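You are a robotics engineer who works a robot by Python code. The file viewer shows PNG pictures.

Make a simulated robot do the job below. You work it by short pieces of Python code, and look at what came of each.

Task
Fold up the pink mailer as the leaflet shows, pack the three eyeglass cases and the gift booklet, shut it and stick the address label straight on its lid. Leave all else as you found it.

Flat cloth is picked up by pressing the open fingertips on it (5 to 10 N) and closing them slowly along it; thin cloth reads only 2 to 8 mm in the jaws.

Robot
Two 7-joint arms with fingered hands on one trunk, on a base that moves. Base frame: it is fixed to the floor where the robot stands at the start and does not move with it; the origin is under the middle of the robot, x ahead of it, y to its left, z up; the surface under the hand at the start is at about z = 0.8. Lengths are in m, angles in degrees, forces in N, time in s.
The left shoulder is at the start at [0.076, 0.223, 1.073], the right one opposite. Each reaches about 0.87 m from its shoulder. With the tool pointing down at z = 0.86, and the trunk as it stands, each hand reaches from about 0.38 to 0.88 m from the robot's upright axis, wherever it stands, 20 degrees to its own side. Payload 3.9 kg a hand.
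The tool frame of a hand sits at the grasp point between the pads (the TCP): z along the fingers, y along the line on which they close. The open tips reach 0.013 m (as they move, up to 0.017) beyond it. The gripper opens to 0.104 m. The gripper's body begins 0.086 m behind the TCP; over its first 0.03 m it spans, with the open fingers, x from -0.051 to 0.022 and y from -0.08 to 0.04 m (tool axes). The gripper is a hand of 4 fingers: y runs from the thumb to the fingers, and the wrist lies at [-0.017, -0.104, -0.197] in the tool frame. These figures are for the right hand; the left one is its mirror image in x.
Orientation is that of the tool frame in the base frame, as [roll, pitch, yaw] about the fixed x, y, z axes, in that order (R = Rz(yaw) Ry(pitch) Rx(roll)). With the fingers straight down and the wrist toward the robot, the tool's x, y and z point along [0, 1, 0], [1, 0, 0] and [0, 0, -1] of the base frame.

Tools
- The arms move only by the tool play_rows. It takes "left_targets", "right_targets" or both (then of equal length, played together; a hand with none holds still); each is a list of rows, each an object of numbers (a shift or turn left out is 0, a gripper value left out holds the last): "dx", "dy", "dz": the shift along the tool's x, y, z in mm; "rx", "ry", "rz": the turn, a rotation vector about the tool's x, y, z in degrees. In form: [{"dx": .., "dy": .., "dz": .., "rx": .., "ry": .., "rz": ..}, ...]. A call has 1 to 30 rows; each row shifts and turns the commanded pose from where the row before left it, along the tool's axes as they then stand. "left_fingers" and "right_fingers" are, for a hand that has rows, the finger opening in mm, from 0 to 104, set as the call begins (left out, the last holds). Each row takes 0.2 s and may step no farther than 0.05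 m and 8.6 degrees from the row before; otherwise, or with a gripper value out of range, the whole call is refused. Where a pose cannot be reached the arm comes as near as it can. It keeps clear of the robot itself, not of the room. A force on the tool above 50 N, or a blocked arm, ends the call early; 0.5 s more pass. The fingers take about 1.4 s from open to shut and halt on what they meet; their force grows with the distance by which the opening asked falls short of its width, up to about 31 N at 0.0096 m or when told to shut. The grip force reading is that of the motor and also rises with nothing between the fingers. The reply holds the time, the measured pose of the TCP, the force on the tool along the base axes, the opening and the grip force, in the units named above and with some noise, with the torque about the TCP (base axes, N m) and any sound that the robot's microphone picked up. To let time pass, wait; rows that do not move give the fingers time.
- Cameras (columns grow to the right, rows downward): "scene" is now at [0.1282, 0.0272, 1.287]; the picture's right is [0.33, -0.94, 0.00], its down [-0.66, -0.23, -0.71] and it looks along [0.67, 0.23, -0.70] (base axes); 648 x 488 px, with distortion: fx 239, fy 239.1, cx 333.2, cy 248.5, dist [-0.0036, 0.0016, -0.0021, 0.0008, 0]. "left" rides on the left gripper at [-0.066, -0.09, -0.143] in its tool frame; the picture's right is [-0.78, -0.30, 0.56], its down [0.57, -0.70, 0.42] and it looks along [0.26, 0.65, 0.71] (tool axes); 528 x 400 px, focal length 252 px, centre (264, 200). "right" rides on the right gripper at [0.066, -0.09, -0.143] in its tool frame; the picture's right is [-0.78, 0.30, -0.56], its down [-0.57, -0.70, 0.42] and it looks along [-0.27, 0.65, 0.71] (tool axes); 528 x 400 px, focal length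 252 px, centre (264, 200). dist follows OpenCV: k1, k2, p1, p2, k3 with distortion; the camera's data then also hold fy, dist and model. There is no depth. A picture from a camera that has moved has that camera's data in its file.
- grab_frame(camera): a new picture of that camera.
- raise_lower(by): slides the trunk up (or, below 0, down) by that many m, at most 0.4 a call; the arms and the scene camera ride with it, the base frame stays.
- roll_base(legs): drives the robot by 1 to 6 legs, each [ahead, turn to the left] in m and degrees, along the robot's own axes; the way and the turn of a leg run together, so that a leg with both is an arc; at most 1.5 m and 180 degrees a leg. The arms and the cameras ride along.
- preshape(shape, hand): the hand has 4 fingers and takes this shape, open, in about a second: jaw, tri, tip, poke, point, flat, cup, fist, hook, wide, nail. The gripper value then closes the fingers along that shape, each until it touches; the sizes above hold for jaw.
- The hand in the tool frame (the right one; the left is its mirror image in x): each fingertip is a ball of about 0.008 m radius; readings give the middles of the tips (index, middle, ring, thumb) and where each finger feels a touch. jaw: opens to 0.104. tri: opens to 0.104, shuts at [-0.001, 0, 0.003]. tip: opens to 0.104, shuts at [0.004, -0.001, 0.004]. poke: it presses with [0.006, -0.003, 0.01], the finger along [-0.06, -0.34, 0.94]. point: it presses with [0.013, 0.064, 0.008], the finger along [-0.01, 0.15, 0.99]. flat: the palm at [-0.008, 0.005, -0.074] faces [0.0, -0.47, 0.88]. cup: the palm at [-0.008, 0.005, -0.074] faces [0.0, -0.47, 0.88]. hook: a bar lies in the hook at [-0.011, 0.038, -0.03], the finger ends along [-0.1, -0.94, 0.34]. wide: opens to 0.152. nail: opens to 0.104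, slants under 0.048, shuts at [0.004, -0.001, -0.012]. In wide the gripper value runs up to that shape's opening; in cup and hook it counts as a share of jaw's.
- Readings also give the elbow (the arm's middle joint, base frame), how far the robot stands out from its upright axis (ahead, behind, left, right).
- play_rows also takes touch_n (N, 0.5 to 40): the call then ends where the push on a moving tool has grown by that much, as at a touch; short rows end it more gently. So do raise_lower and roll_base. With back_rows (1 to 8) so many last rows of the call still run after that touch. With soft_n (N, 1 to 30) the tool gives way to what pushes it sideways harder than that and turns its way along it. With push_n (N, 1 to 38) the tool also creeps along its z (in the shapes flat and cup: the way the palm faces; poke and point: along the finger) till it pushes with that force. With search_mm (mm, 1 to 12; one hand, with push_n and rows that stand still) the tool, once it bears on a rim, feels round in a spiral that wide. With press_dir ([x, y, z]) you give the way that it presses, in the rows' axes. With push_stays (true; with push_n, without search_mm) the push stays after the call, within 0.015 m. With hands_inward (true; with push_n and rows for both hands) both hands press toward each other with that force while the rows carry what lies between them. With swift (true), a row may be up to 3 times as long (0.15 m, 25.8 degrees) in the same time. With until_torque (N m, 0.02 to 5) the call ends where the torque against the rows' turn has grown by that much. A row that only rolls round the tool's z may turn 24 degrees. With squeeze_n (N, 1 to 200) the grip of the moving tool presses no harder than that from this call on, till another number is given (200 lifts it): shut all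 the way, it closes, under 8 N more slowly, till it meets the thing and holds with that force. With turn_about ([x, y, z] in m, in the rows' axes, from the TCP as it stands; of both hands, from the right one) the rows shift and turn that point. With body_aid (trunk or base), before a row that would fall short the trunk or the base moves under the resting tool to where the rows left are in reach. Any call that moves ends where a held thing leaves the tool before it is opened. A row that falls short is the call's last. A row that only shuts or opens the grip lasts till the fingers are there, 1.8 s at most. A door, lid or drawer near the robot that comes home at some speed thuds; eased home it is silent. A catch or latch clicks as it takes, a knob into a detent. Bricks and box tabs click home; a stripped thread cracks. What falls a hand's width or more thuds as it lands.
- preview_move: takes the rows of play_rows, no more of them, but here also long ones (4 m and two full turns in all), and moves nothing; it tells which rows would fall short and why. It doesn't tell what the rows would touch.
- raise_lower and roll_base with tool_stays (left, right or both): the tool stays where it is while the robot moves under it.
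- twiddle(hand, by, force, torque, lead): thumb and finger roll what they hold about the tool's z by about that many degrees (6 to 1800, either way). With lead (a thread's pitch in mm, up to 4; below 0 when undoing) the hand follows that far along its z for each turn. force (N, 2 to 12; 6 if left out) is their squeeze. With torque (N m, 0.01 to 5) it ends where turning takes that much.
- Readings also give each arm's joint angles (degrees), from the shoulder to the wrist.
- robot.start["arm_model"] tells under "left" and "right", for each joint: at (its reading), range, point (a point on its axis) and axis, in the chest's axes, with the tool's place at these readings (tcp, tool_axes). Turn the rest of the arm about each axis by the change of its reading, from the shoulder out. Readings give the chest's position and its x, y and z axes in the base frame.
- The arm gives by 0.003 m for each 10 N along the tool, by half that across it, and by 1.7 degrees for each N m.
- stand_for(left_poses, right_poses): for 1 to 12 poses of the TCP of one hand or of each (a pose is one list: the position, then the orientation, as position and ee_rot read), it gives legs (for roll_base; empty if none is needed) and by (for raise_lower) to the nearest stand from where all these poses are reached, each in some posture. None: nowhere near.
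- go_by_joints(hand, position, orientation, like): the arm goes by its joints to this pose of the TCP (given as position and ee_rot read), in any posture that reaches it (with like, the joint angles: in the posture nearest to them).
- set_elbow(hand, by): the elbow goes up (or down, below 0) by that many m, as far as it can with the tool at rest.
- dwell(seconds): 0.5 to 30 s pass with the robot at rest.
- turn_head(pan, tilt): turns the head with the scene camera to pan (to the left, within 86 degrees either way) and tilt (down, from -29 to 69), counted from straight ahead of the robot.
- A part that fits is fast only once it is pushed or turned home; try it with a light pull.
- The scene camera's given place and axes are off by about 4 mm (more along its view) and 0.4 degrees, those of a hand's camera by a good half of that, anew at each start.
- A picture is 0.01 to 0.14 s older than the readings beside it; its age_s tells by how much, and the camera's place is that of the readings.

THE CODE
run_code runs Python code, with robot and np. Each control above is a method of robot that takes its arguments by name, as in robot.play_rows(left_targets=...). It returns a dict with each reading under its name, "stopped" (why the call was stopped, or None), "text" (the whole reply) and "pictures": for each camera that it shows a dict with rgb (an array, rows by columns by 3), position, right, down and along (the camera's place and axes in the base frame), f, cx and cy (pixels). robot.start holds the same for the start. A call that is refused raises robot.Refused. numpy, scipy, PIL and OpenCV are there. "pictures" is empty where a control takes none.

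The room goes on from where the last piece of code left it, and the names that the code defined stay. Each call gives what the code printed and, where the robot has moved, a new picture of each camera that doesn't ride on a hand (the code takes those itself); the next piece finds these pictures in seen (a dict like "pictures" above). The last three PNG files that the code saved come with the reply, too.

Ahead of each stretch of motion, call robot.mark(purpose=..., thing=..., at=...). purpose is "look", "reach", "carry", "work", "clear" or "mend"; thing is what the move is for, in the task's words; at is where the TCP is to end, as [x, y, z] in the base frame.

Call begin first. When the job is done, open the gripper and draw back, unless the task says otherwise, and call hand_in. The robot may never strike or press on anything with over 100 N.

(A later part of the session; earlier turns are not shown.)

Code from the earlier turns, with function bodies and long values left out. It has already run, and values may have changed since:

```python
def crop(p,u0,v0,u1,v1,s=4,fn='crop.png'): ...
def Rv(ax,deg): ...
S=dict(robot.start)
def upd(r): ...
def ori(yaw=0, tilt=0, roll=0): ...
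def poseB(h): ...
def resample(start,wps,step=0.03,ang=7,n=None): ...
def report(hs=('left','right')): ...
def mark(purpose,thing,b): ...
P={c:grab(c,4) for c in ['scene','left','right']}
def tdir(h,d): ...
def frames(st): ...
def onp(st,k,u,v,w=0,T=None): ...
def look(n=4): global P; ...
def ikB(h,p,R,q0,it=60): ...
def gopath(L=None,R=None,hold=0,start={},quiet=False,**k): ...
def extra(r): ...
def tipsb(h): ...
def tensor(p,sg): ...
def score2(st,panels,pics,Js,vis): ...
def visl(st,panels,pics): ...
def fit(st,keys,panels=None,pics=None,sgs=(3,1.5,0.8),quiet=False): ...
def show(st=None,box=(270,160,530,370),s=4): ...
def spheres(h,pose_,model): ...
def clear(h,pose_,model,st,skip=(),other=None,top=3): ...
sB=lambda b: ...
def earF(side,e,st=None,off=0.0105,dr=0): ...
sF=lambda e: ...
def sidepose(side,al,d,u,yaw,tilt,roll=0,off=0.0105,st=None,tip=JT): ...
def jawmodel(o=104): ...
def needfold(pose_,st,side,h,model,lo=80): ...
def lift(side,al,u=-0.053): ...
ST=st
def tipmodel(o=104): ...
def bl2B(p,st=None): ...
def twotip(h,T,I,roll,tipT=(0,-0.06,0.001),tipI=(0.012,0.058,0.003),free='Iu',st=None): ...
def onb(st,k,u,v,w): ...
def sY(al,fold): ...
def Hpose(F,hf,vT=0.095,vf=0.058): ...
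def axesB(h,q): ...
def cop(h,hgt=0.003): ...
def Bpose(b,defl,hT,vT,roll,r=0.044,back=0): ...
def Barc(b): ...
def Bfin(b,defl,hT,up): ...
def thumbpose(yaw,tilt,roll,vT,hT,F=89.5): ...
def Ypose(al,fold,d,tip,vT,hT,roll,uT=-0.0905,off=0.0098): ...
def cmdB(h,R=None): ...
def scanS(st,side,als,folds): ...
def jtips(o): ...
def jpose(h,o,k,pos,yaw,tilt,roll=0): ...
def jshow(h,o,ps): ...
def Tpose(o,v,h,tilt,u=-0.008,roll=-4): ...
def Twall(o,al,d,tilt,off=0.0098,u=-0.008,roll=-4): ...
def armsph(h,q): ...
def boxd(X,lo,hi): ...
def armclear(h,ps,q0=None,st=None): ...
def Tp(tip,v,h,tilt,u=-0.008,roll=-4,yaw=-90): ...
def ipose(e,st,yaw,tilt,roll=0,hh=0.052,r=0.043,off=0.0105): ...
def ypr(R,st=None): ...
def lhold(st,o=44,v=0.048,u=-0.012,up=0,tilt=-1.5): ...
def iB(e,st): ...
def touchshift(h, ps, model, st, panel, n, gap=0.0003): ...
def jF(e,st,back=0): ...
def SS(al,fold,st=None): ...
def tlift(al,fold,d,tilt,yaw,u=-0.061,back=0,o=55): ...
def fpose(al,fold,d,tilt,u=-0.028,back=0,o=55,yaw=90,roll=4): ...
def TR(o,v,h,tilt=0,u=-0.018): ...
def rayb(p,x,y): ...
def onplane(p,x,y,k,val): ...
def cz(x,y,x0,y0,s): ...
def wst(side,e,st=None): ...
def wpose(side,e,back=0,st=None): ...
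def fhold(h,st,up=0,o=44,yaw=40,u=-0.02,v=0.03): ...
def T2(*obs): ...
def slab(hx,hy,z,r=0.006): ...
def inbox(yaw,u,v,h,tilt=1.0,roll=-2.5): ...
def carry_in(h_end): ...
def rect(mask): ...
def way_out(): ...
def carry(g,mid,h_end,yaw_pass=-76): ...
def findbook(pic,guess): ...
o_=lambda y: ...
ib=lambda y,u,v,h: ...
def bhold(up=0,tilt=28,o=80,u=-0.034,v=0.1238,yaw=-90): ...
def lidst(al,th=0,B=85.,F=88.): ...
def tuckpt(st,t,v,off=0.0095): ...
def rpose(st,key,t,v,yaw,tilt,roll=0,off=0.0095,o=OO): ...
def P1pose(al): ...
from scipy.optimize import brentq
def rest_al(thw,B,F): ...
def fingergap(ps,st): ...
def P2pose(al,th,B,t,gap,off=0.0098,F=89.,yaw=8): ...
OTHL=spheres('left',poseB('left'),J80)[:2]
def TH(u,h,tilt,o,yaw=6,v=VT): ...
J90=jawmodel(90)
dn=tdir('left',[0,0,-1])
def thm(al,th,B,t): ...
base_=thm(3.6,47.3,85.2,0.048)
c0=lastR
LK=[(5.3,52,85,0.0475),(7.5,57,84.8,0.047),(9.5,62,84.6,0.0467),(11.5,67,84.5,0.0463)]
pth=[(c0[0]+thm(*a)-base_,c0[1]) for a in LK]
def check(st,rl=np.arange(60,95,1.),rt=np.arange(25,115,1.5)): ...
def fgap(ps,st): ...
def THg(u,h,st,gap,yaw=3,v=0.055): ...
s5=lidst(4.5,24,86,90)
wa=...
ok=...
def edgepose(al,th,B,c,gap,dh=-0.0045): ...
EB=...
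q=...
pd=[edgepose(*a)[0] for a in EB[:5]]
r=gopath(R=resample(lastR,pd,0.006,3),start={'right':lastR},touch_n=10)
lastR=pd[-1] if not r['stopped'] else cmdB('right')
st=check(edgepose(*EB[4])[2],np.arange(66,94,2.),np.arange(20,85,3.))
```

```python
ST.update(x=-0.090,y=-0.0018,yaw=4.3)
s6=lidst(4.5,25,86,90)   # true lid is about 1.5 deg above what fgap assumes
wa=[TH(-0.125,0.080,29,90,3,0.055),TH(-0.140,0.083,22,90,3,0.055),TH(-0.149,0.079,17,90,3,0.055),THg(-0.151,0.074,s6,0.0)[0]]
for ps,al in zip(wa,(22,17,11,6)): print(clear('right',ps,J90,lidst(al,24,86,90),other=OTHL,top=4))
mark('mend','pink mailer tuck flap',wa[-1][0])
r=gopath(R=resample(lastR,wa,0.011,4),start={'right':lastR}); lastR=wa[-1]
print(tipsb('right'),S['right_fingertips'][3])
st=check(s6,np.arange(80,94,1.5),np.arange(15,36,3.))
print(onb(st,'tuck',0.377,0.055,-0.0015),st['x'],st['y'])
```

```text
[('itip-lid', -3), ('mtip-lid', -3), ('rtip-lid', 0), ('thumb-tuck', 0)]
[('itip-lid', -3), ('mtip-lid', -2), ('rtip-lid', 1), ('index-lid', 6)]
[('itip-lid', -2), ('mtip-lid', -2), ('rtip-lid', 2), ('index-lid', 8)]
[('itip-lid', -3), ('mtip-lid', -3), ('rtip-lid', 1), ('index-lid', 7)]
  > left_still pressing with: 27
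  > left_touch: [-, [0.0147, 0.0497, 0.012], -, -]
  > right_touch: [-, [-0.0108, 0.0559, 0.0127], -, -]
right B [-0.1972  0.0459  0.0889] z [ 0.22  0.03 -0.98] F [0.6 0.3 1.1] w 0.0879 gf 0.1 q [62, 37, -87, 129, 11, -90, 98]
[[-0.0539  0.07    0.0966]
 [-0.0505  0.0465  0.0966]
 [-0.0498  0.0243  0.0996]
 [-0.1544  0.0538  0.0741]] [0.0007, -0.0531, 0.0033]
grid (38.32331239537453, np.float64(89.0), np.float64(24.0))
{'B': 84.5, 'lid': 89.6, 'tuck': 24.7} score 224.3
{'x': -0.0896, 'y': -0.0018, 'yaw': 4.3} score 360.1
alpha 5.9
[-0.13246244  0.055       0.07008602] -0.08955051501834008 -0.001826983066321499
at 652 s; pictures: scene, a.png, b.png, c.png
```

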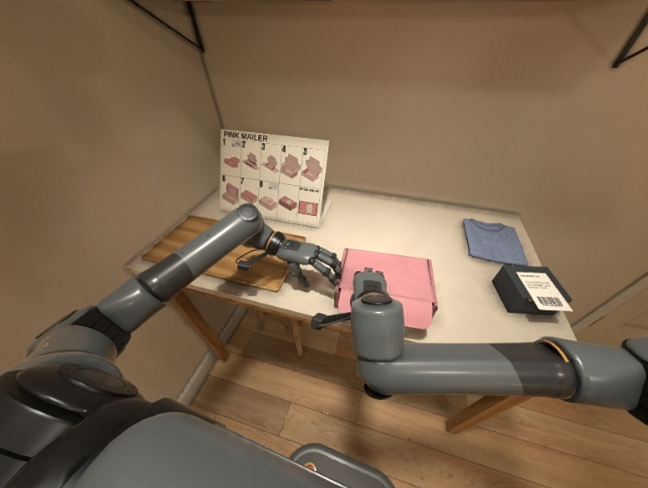

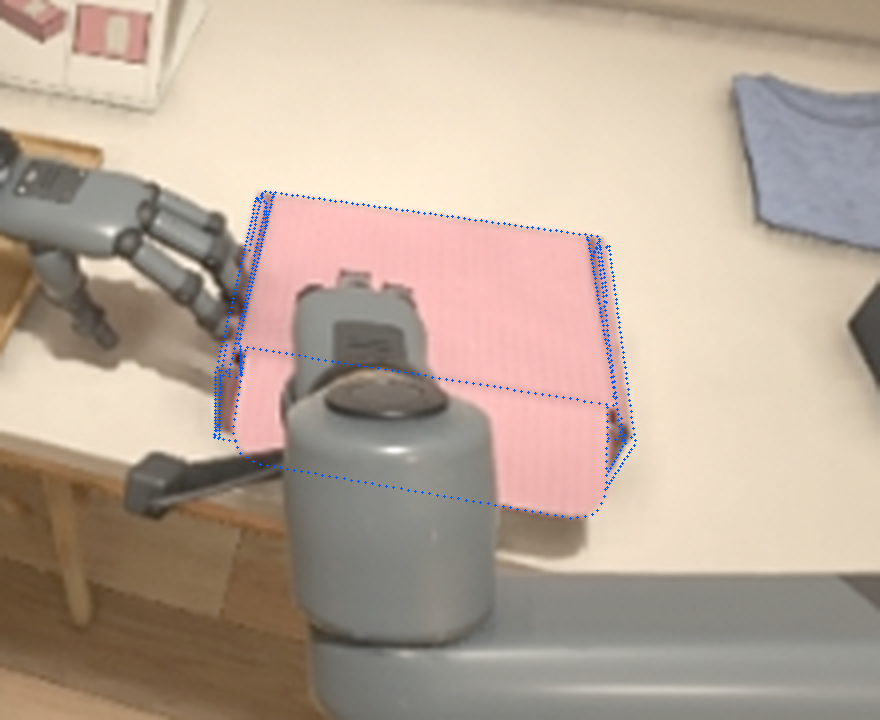

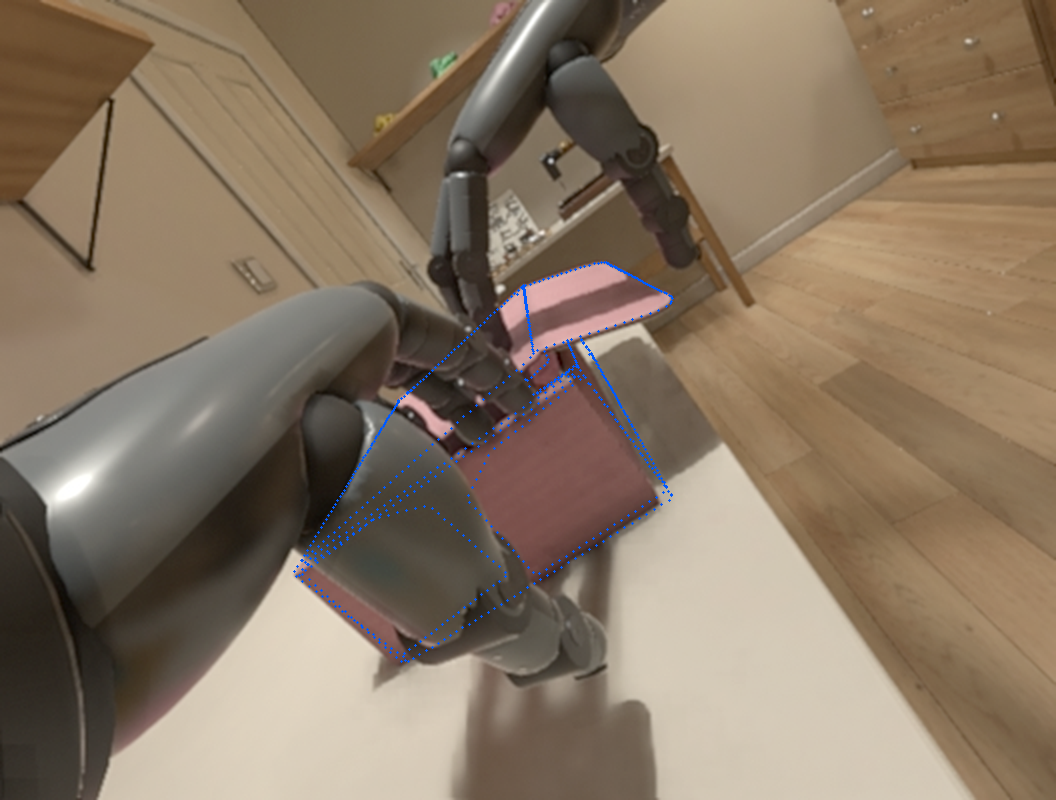

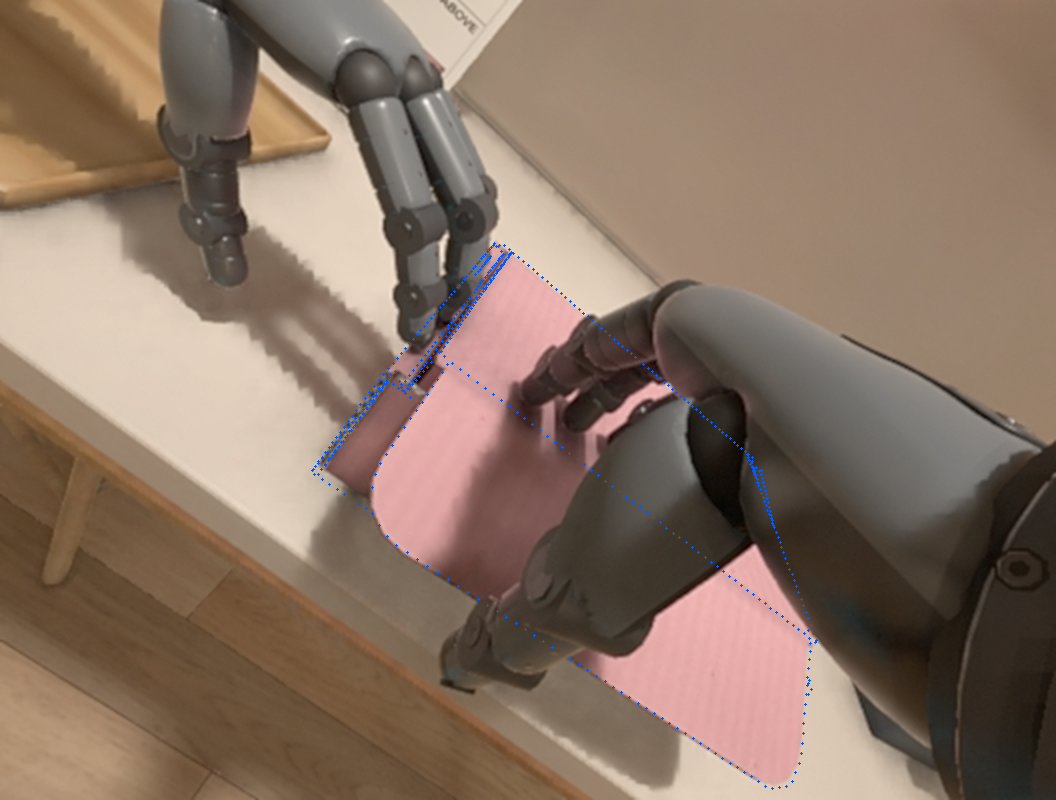

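```python
def tchB(h):
    p,R=poseB(h); out=[]
    for t_ in (r.get(h+'_touch') or []):
        out.append(None if t_ is None or isinstance(t_,str) else np.round((p+R@np.array(t_)-[ST['x'],ST['y'],0])@Rv([0,0,1],ST['yaw']),4))
    return out
p1,tl=THg(-0.1335,0.0725,s6,0.0); print(tl)
mark('work','pink mailer tuck flap',p1[0])
r=gopath(R=resample(lastR,[p1],0.006,3),start={'right':lastR},hold=1); lastR=p1
print(tipsb('right'),S['right_fingertips'][3]); print(r.get('right_touch')); print(tchB('right'))
look(2); crop(P['left'],220,60,400,220,6,'b.png')
```

```text
12.58936940904211
  > left_still pressing with: 27
  > left_touch: [-, [0.0146, 0.0495, 0.0117], -, -]
  > right_touch: [-, -, -, [-0.0001, -0.0496, 0.0088]]
right B [-0.1802  0.0468  0.087 ] z [ 0.21  0.03 -0.98] F [-0.4  0.4  0.8] w 0.091 gf 0.1 q [62, 36, -86, 127, 12, -88, 96]
[[-0.0352  0.0709  0.0945]
 [-0.0335  0.0462  0.0946]
 [-0.0327  0.0239  0.0976]
 [-0.1396  0.0527  0.0726]] [0.0001, -0.0552, 0.0025]
[None, None, None, [-0.0001, -0.0496, 0.0088]]
[None, None, None, array([-0.1327,  0.0529,  0.0677])]
at 653 s; pictures: scene, b.png
```

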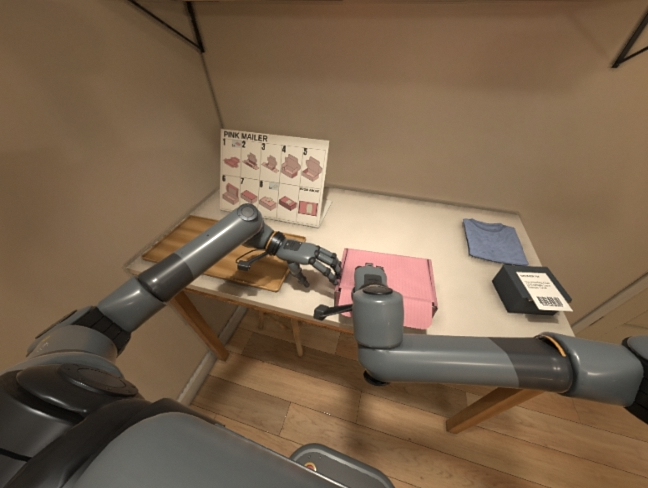

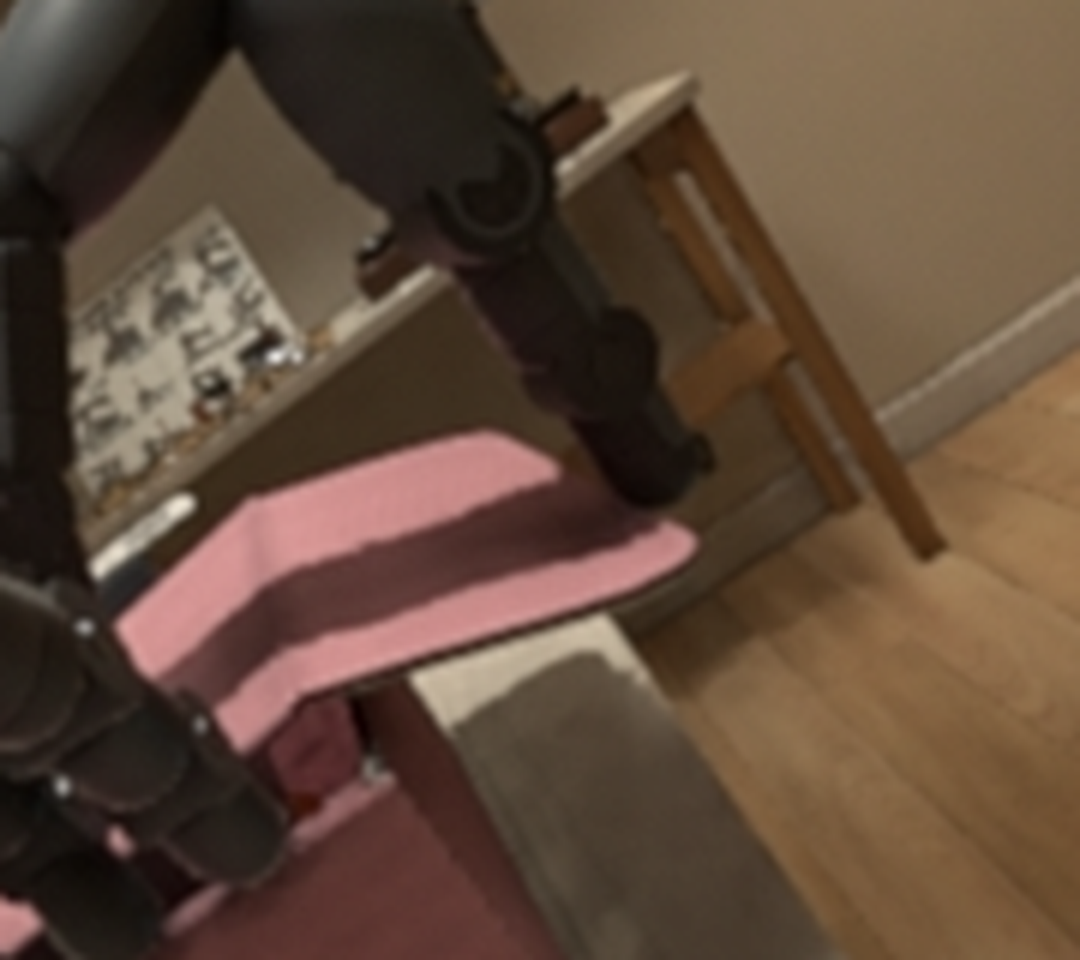

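```python
ct=np.array([0,-0.0496,0.0088])
c_cmd=lastR[0]+lastR[1]@ct; tip0=onp(lidst(5.9,25.5,84,90),'tuck',0.377,0.053,-0.0015); OFF=c_cmd-tip0; print(OFF,tip0)
ub=Rv([0,0,1],ST['yaw'])@np.array([1.,0,0])
def EP2(al,th,B,c,gap):
    s_=lidst(al,th,B,90); tp_=onp(s_,'tuck',0.377,0.053,-0.0015)+OFF+c*ub
    def mk(t_): R=ori(ST['yaw']+3,t_,0); return tp_-R@ct,R
    tl=brentq(lambda t_:fgap(mk(t_),s_)-gap,-25,60); return mk(tl),tl,s_
EB=[(7.5,31,83.5,0.0005,0.002),(10.5,40,83,0.0015,0.003),(15.5,55,83,0.003,0.003),(21,70,83,0.003,0.003),(26.5,82,83,0.003,0.003),(31,92,83,0.003,0.003),(33,100,83,0.003,0.002),(33,104,83,0.003,0.002)]
for a in EB:
    ps,tl,s_=EP2(*a); print(a[:2],round(tl,1),np.round(ps[0],4),clear('right',ps,J90,s_,skip=[('ttip','tuck')],other=OTHL,top=3))
pd=[EP2(*a)[0] for a in EB[:4]]
r=gopath(R=resample(lastR,pd,0.006,3),start={'right':lastR},touch_n=10)
lastR=pd[-1] if not r['stopped'] else cmdB('right')
print(tipsb('right'),S['right_fingertips'][3]); print(tchB('right'))
st=check(EP2(*EB[3])[2],np.arange(66,94,2.),np.arange(20,85,3.))
print(onb(st,'tuck',0.377,0.055,-0.0015))
```

```text
[ 0.00133105  0.00228664 -0.00185705] [-0.22516009  0.04118687  0.06918398]
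(7.5, 31) 17.6 [-0.1763  0.0494  0.0906] [('itip-lid', 3), ('mtip-lid', 3), ('thumb-tuck', 7)]
(10.5, 40) 20.8 [-0.1718  0.0497  0.0946] [('itip-lid', 4), ('mtip-lid', 4), ('thumb-tuck', 6)]
(15.5, 55) 24.1 [-0.1623  0.0503  0.1003] [('itip-lid', 4), ('mtip-lid', 4), ('thumb-tuck', 5)]
(21, 70) 25.1 [-0.1505  0.0511  0.107 ] [('itip-lid', 4), ('mtip-lid', 4), ('thumb-tuck', 4)]
(26.5, 82) 22.5 [-0.1373  0.0522  0.1139] [('thumb-tuck', 3), ('itip-lid', 4), ('mtip-lid', 4)]
(31, 92) 18.5 [-0.1242  0.0533  0.1181] [('thumb-tuck', 2), ('itip-lid', 4), ('mtip-lid', 4)]
(33, 100) 14.8 [-0.1135  0.0542  0.1165] [('thumb-tuck', 0), ('itip-lid', 3), ('mtip-lid', 3)]
(33, 104) 14.0 [-0.1089  0.0545  0.1141] [('thumb-tuck', -1), ('itip-lid', 3), ('mtip-lid', 3)]
  > left_still pressing with: 27
  > left_touch: [-, [0.0146, 0.0478, 0.0127], -, -]
  > right_touch: [-, -, -, [-0.0006, -0.0551, 0.0102]]
right B [-0.1517  0.0489  0.1081] z [ 0.42  0.06 -0.91] F [-1.8 -0.7  1.2] w 0.09 gf 0.0 q [63, 37, -90, 124, -2, -87, 100]
[[-0.0094  0.0706  0.1265]
 [-0.0078  0.0458  0.1268]
 [-0.008   0.0237  0.1291]
 [-0.1067  0.0529  0.0826]] [0.0001, -0.0552, 0.0025]
[None, None, None, array([-0.1033,  0.0524,  0.0756])]
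grid (31.317644381191876, np.float64(92.0), np.float64(26.0))
{'B': 84.3, 'lid': 90.7, 'tuck': 26.3} score 216.0
{'x': -0.0899, 'y': -0.0023, 'yaw': 4.3} score 361.4
alpha 5.1
[-0.13147989  0.055       0.06526469]
at 655 s; pictures: scene, a.png, b.png, c.png
```

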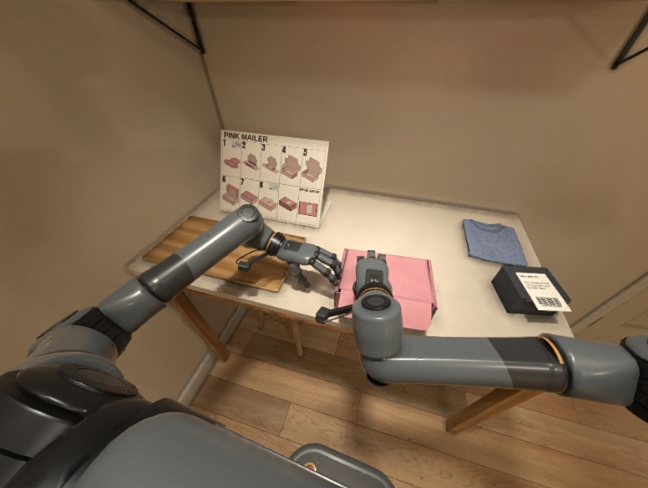

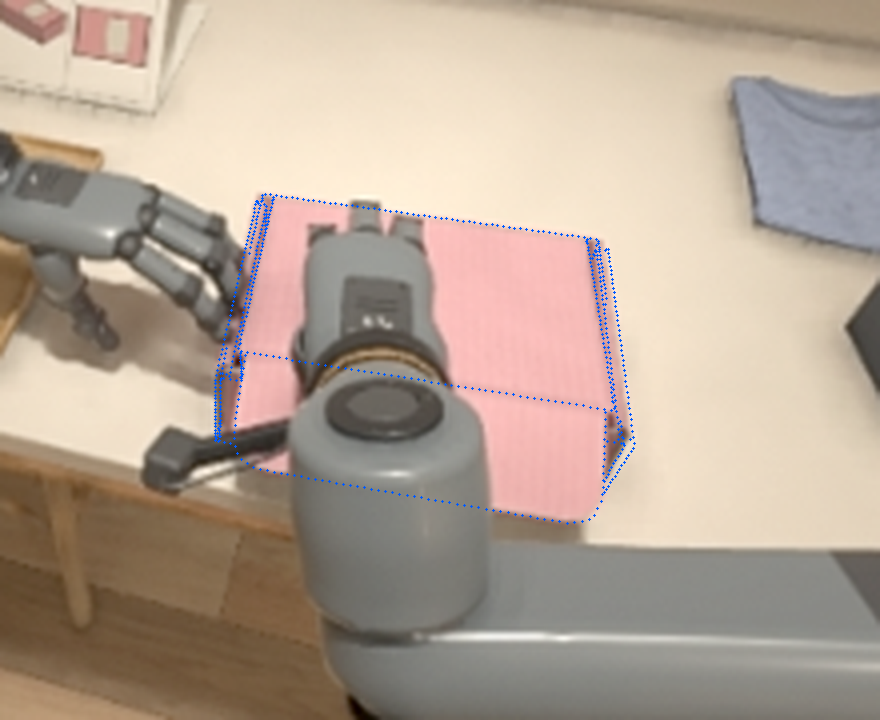

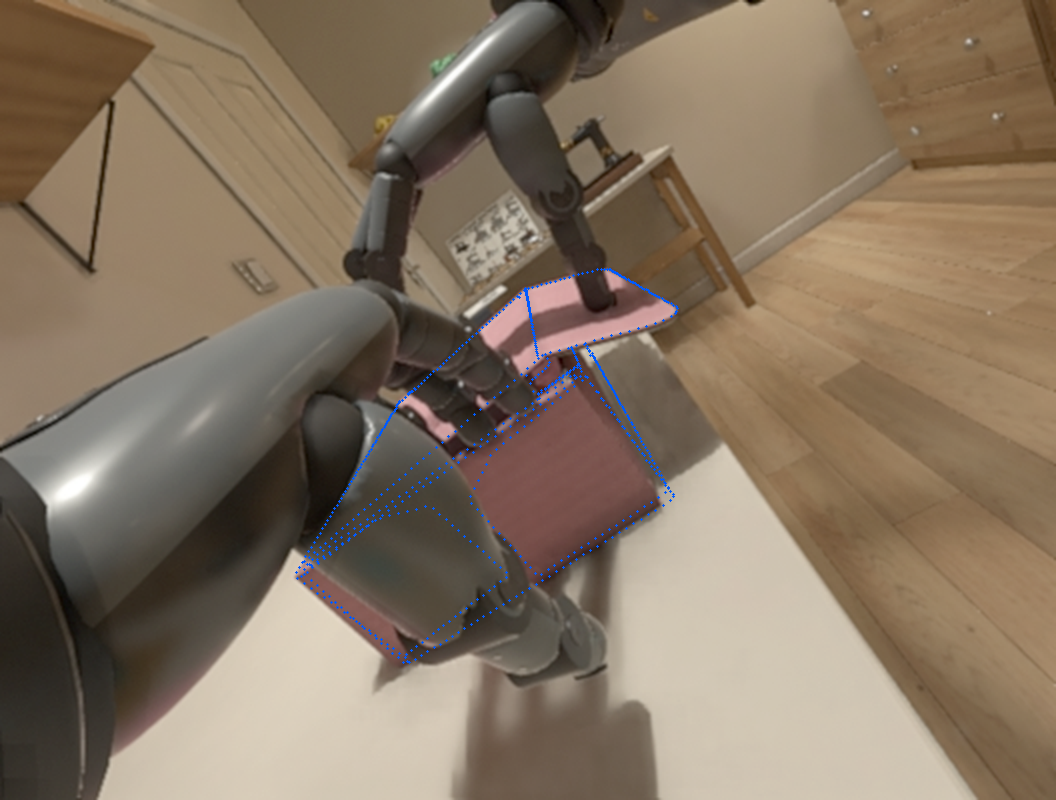

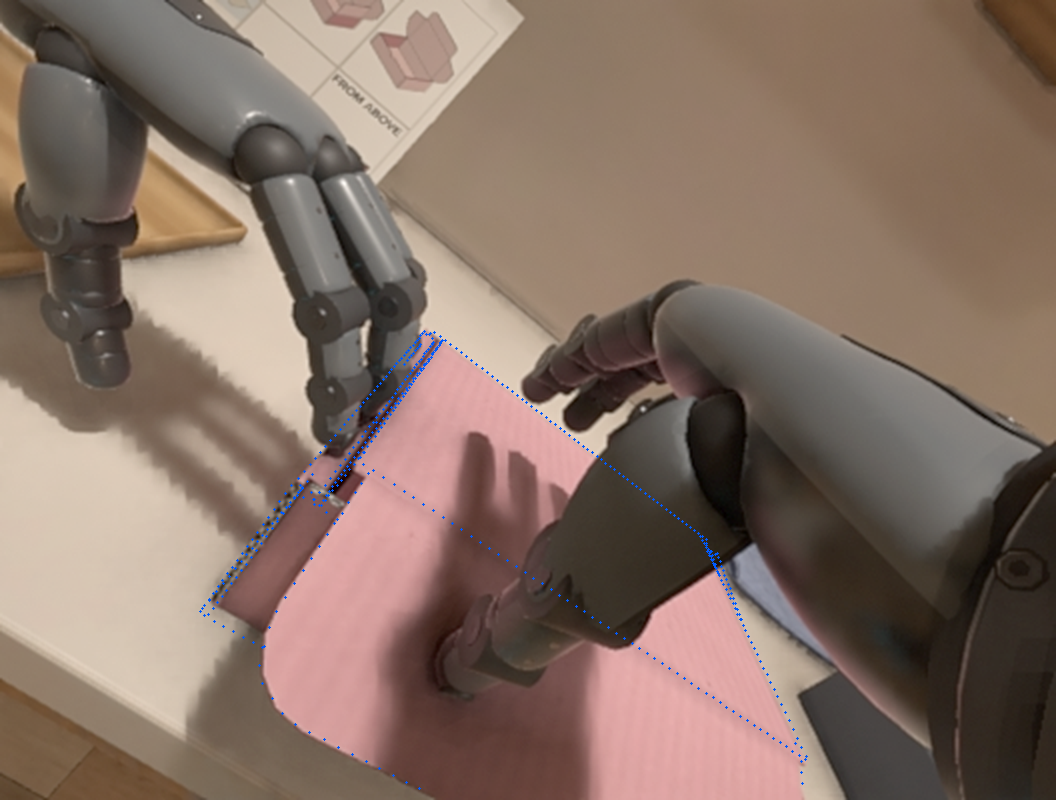

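```python
wa=[TH(-0.118,0.0805,17,90,3,0.055),THg(-0.135,0.079,s6,0.0)[0],THg(-0.144,0.0745,s6,0.0)[0],THg(-0.143,0.071,s6,0.0)[0]]
p1,tl1=THg(-0.133,0.0708,s6,0.0); print(tl1)
mark('mend','pink mailer tuck flap',p1[0])
r=gopath(R=resample(lastR,wa,0.009,4)+resample(wa[-1],[p1],0.005,3),start={'right':lastR},hold=1); lastR=p1
print(tipsb('right'),S['right_fingertips'][3]); print(tchB('right'))
look(2); crop(P['left'],220,60,400,220,6,'b.png')
```

```text
13.53944371131781
  > left_still pressing with: 27
  > left_touch: [-, [0.015, 0.0489, 0.0123], -, -]
  > right_touch: [-, [-0.0088, 0.0538, 0.013], -, [0.0002, -0.0503, 0.005]]
right B [-0.1787  0.0473  0.0858] z [ 0.24  0.03 -0.97] F [-3.8  0.6  1.3] w 0.089 gf 0.0 q [62, 36, -87, 126, 10, -88, 97]
[[-0.0332  0.0709  0.0944]
 [-0.0328  0.0475  0.0946]
 [-0.0318  0.0246  0.0974]
 [-0.1396  0.053   0.0704]] [0.0004, -0.057, 0.0019]
[None, array([-0.0291,  0.0498,  0.086 ]), None, array([-0.1324,  0.0532,  0.0689])]
at 658 s; pictures: scene, b.png
```

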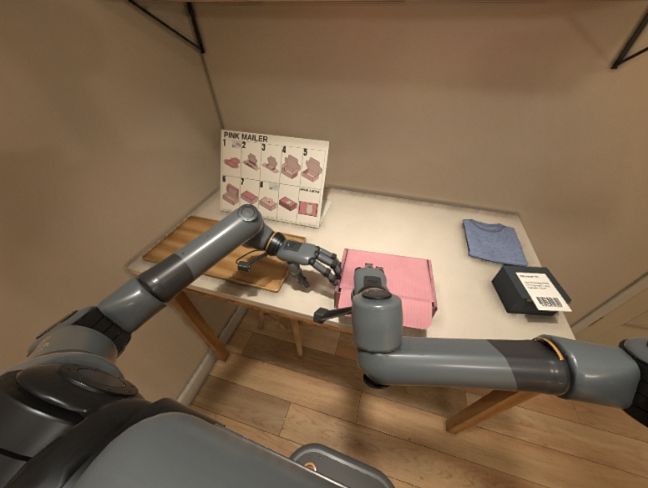

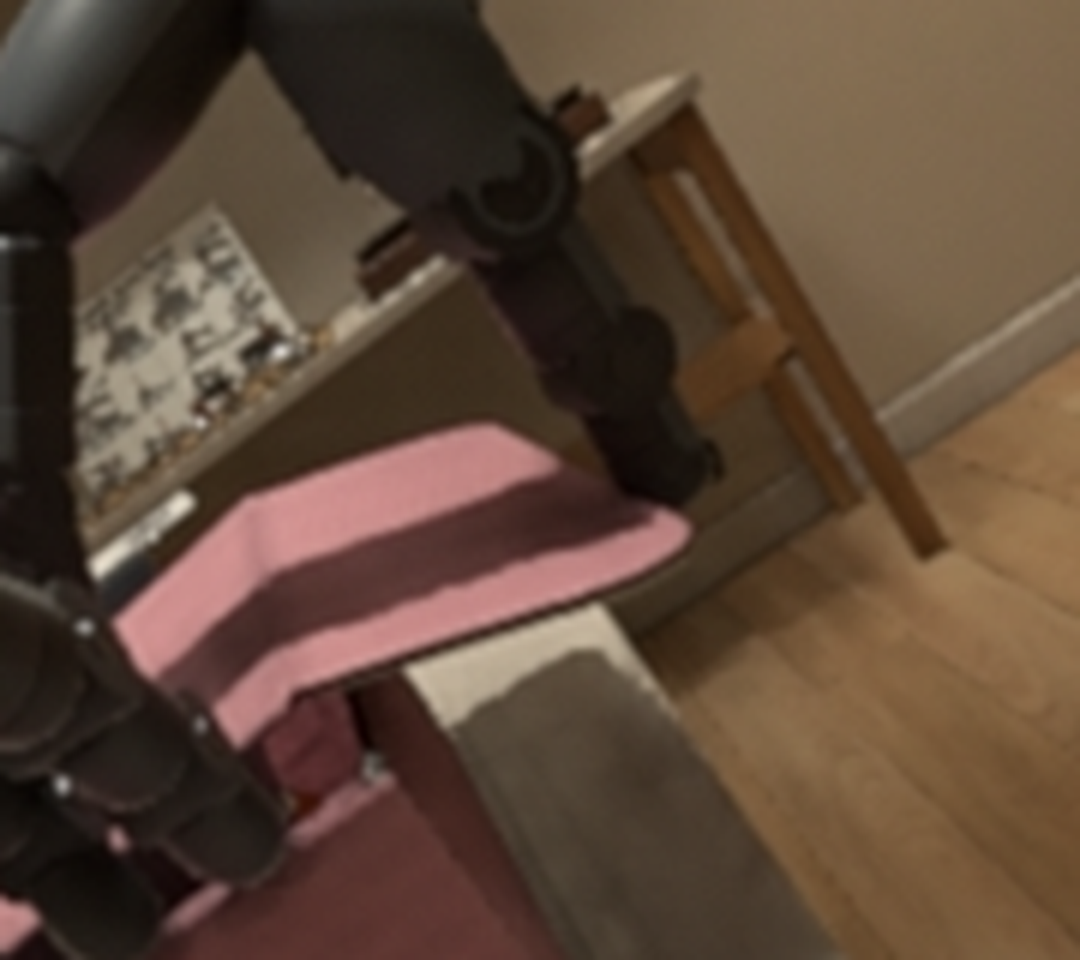

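```python
ct=np.array([0,-0.0503,0.005])
c_cmd=lastR[0]+lastR[1]@ct; tip0=onp(lidst(5.9,25.5,83.3,90),'tuck',0.377,0.053,-0.0015); OFF=c_cmd-tip0; print(OFF)
EB=[(7.5,31,83,0.0,0.0),(10.5,40,83,0.0,0.002),(15.5,55,83,0.0,0.003),(21,70,83,0.0,0.003),(26.5,82,83,0.0,0.003),(31,92,83,0.0,0.003),(33,100,83,0.0,0.002),(33,104,83,0.0,0.002)]
print([round(EP2(*a)[1],1) for a in EB])
pd=[EP2(*a)[0] for a in EB[:3]]
mark('work','pink mailer tuck flap',EP2(*EB[-1])[0][0])
r=gopath(R=resample(lastR,pd,0.005,2.5),start={'right':lastR},touch_n=10)
lastR=pd[-1] if not r['stopped'] else cmdB('right')
print(tipsb('right'),S['right_fingertips'][3]); print(tchB('right'))
look(2); crop(P['left'],220,60,400,220,6,'b.png')
```

```text
[-0.00053315  0.00206853  0.00013065]
[17.2, 21.2, 25.5, 26.8, 24.6, 21.0, 17.4, 16.6]
  > left_still pressing with: 27
  > left_touch: [-, [0.015, 0.0484, 0.013], -, -]
  > right_touch: [-, -, -, [-0.0009, -0.0491, 0.0041]]
right B [-0.1686  0.0484  0.1009] z [ 0.43  0.06 -0.9 ] F [-5.1 -0.9  0.5] w 0.0894 gf 0.1 q [62, 36, -92, 125, -4, -88, 101]
[[-0.0259  0.0712  0.1199]
 [-0.024   0.0475  0.1205]
 [-0.0248  0.0249  0.1224]
 [-0.1251  0.0519  0.0746]] [-0.001, -0.057, 0.0021]
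[None, None, None, array([-0.1171,  0.0525,  0.0761])]
at 660 s; pictures: scene, b.png
```

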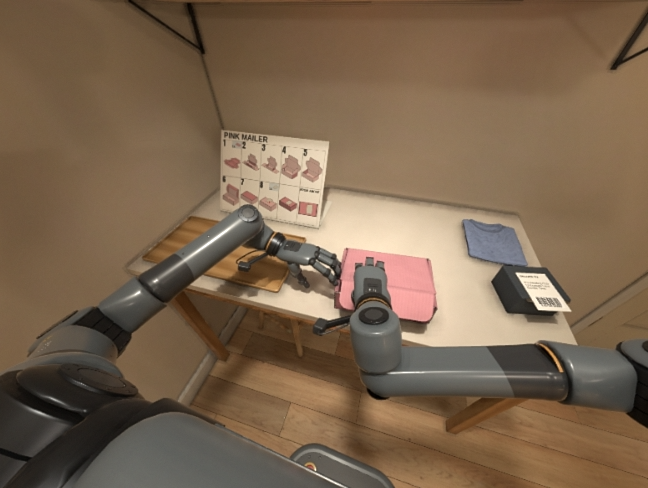

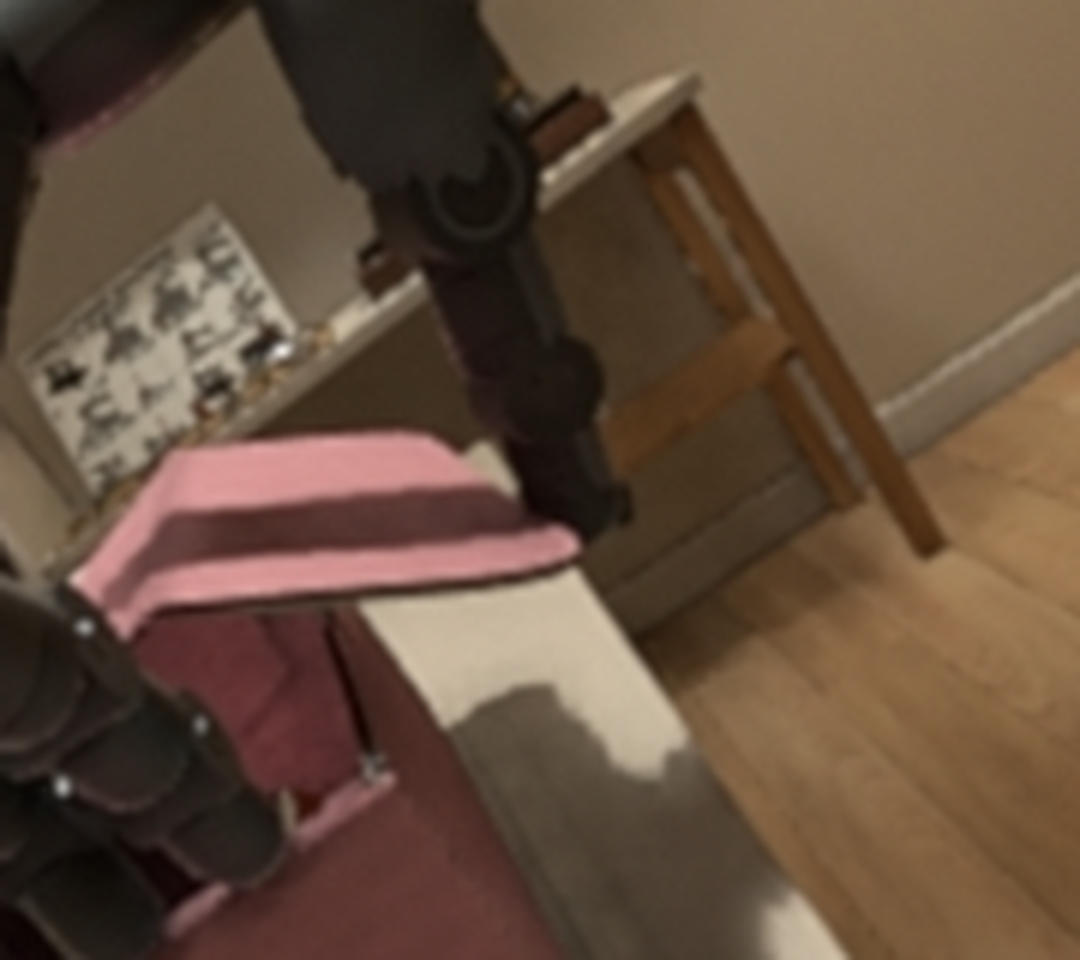

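```python
EB2=[(21,70,83,0.0,0.001),(26.5,82,83,0.0,0.001),(30.5,92,83,0.0,0.001),(32,99,83,0.0,0.001)]
pd=[EP2(*a)[0] for a in EB2]; print([round(EP2(*a)[1],1) for a in EB2])
r=gopath(R=resample(lastR,pd,0.0055,2.5),start={'right':lastR},touch_n=8)
lastR=pd[-1] if not r['stopped'] else cmdB('right')
print(tipsb('right'),S['right_fingertips'][3]); print(tchB('right'))
st=check(EP2(*EB2[-1])[2],np.arange(56,80,2.),np.arange(70,115,3.))
print(onb(st,'tuck',0.377,0.055,-0.0015))
```

```text
[25.1, 22.9, 19.7, 17.7]
  > left_still pressing with: 27
  > left_touch: [-, [0.015, 0.0493, 0.0121], -, -]
  > right_touch: [[0.0113, 0.0471, 0.0089], -, -, [0.0006, -0.0477, 0.0036]]
right B [-0.1221  0.0512  0.1156] z [ 0.3   0.05 -0.95] F [-2.4 -0.7  0.6] w 0.0899 gf 0.1 q [66, 36, -84, 120, 12, -82, 94]
[[ 0.0229  0.0702  0.1279]
 [ 0.0247  0.0465  0.1282]
 [ 0.024   0.0239  0.1303]
 [-0.0782  0.0529  0.0964]] [0.0002, -0.0537, 0.003]
[array([0.0189, 0.069 , 0.1215]), None, None, array([-0.0724,  0.0536,  0.0977])]
grid (30.932716697137504, np.float64(76.0), np.float64(91.0))
{'B': 80.7, 'lid': 66.7, 'tuck': 88.0} score 188.5
{'x': -0.0851, 'y': -0.0024, 'yaw': 5.2} score 287.8
alpha 32.6
[-0.07896212  0.055       0.10263227]
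at 662 s; pictures: scene, a.png, b.png, c.png
```

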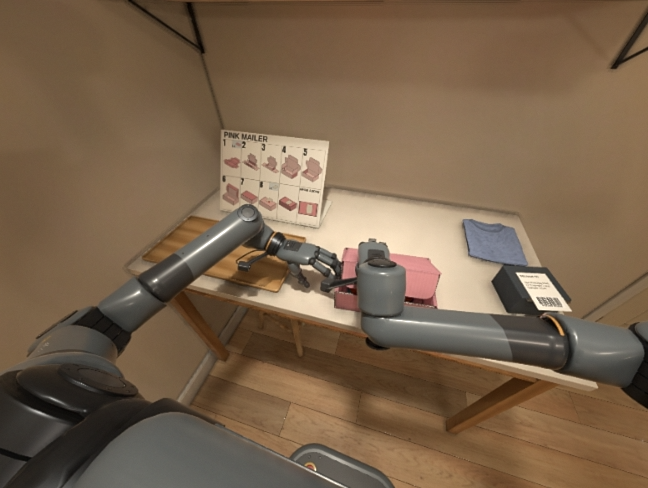

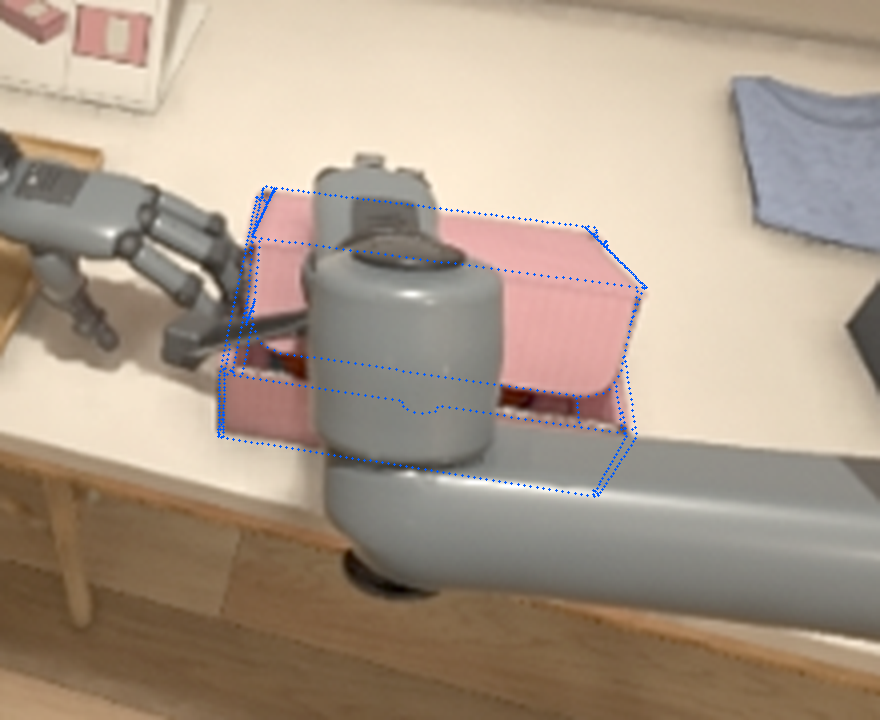

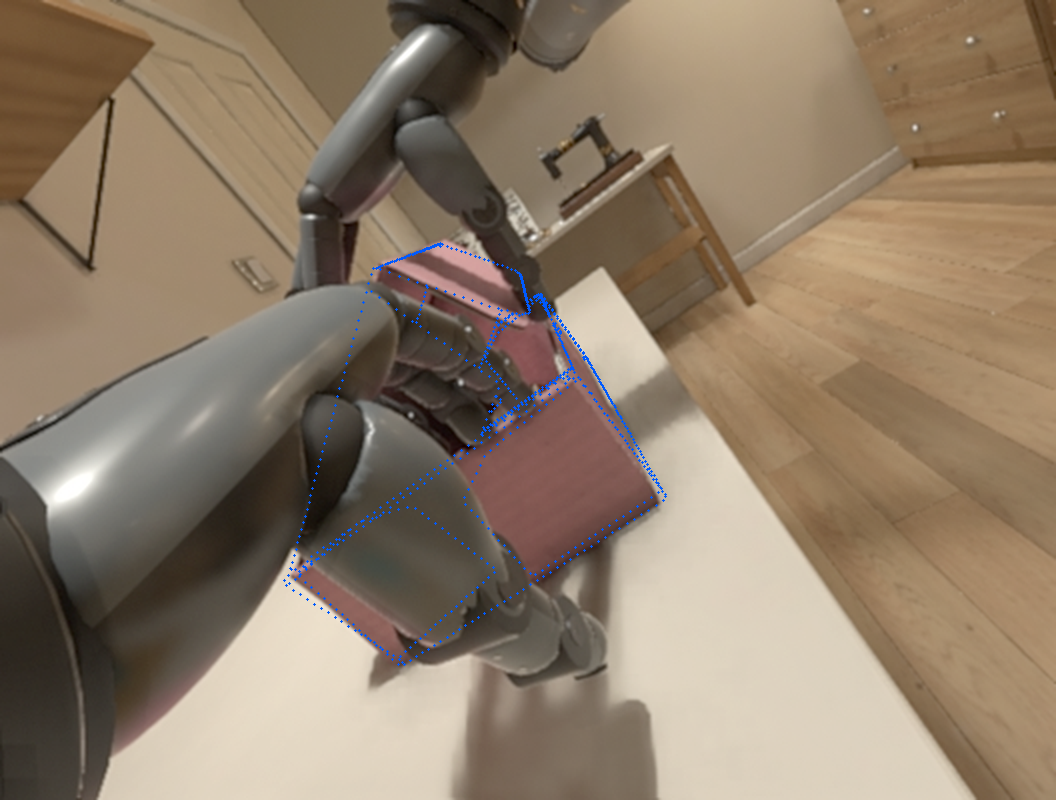

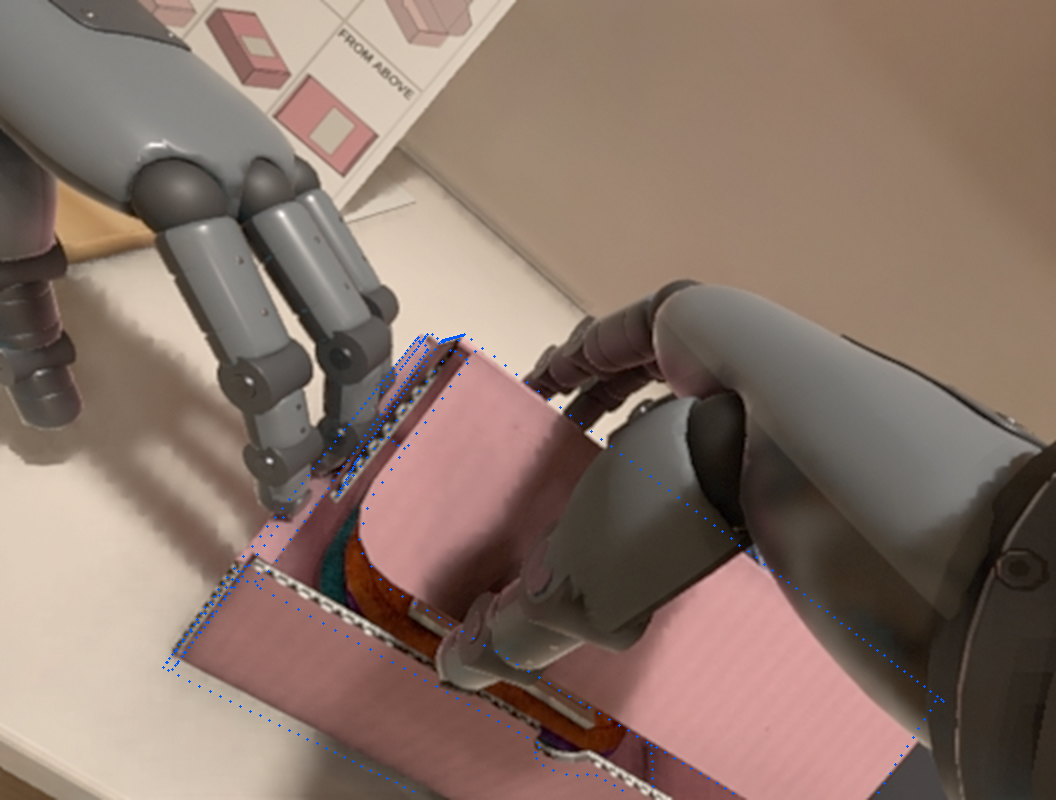

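```python
look(4)
s1={**st,'x':-0.090,'y':-0.002,'yaw':4.3,'F':89}
s1=fit(s1,['x','y','yaw','F'],['F','sL','sR','bR','bL'])
s1=fit(s1,['B','lid','tuck'],['lid','tuck','wL','wR'])
print('alpha',180-s1['B']-s1['lid'])
for nm_,pt_ in (('wall in',onp(s1,'F',-0.1535,0.05,0.0015)),('tip',onp(s1,'tuck',0.377,0.05,-0.0015)),('wall in R',onp(s1,'F',-0.1535,-0.1,0.0015)),('tipR',onp(s1,'tuck',0.377,-0.1,-0.0015))): print(nm_,np.round((pt_-[ST['x'],ST['y'],0])@Rv([0,0,1],ST['yaw']),4))
show(s1,box=(280,200,500,380),s=4)
```

```text
{'x': -0.0822, 'y': -0.0027, 'yaw': 5.2, 'F': 90.5} score 213.6
{'B': 85.3, 'lid': 62.1, 'tuck': 94.1} score 247.6
alpha 32.56129691640265
wall in [-0.071   0.0472  0.075 ]
tip [-0.0719  0.0472  0.0994]
wall in R [-0.0685 -0.1028  0.075 ]
tipR [-0.0694 -0.1028  0.0994]
at 662 s; pictures: a.png, b.png, c.png
```

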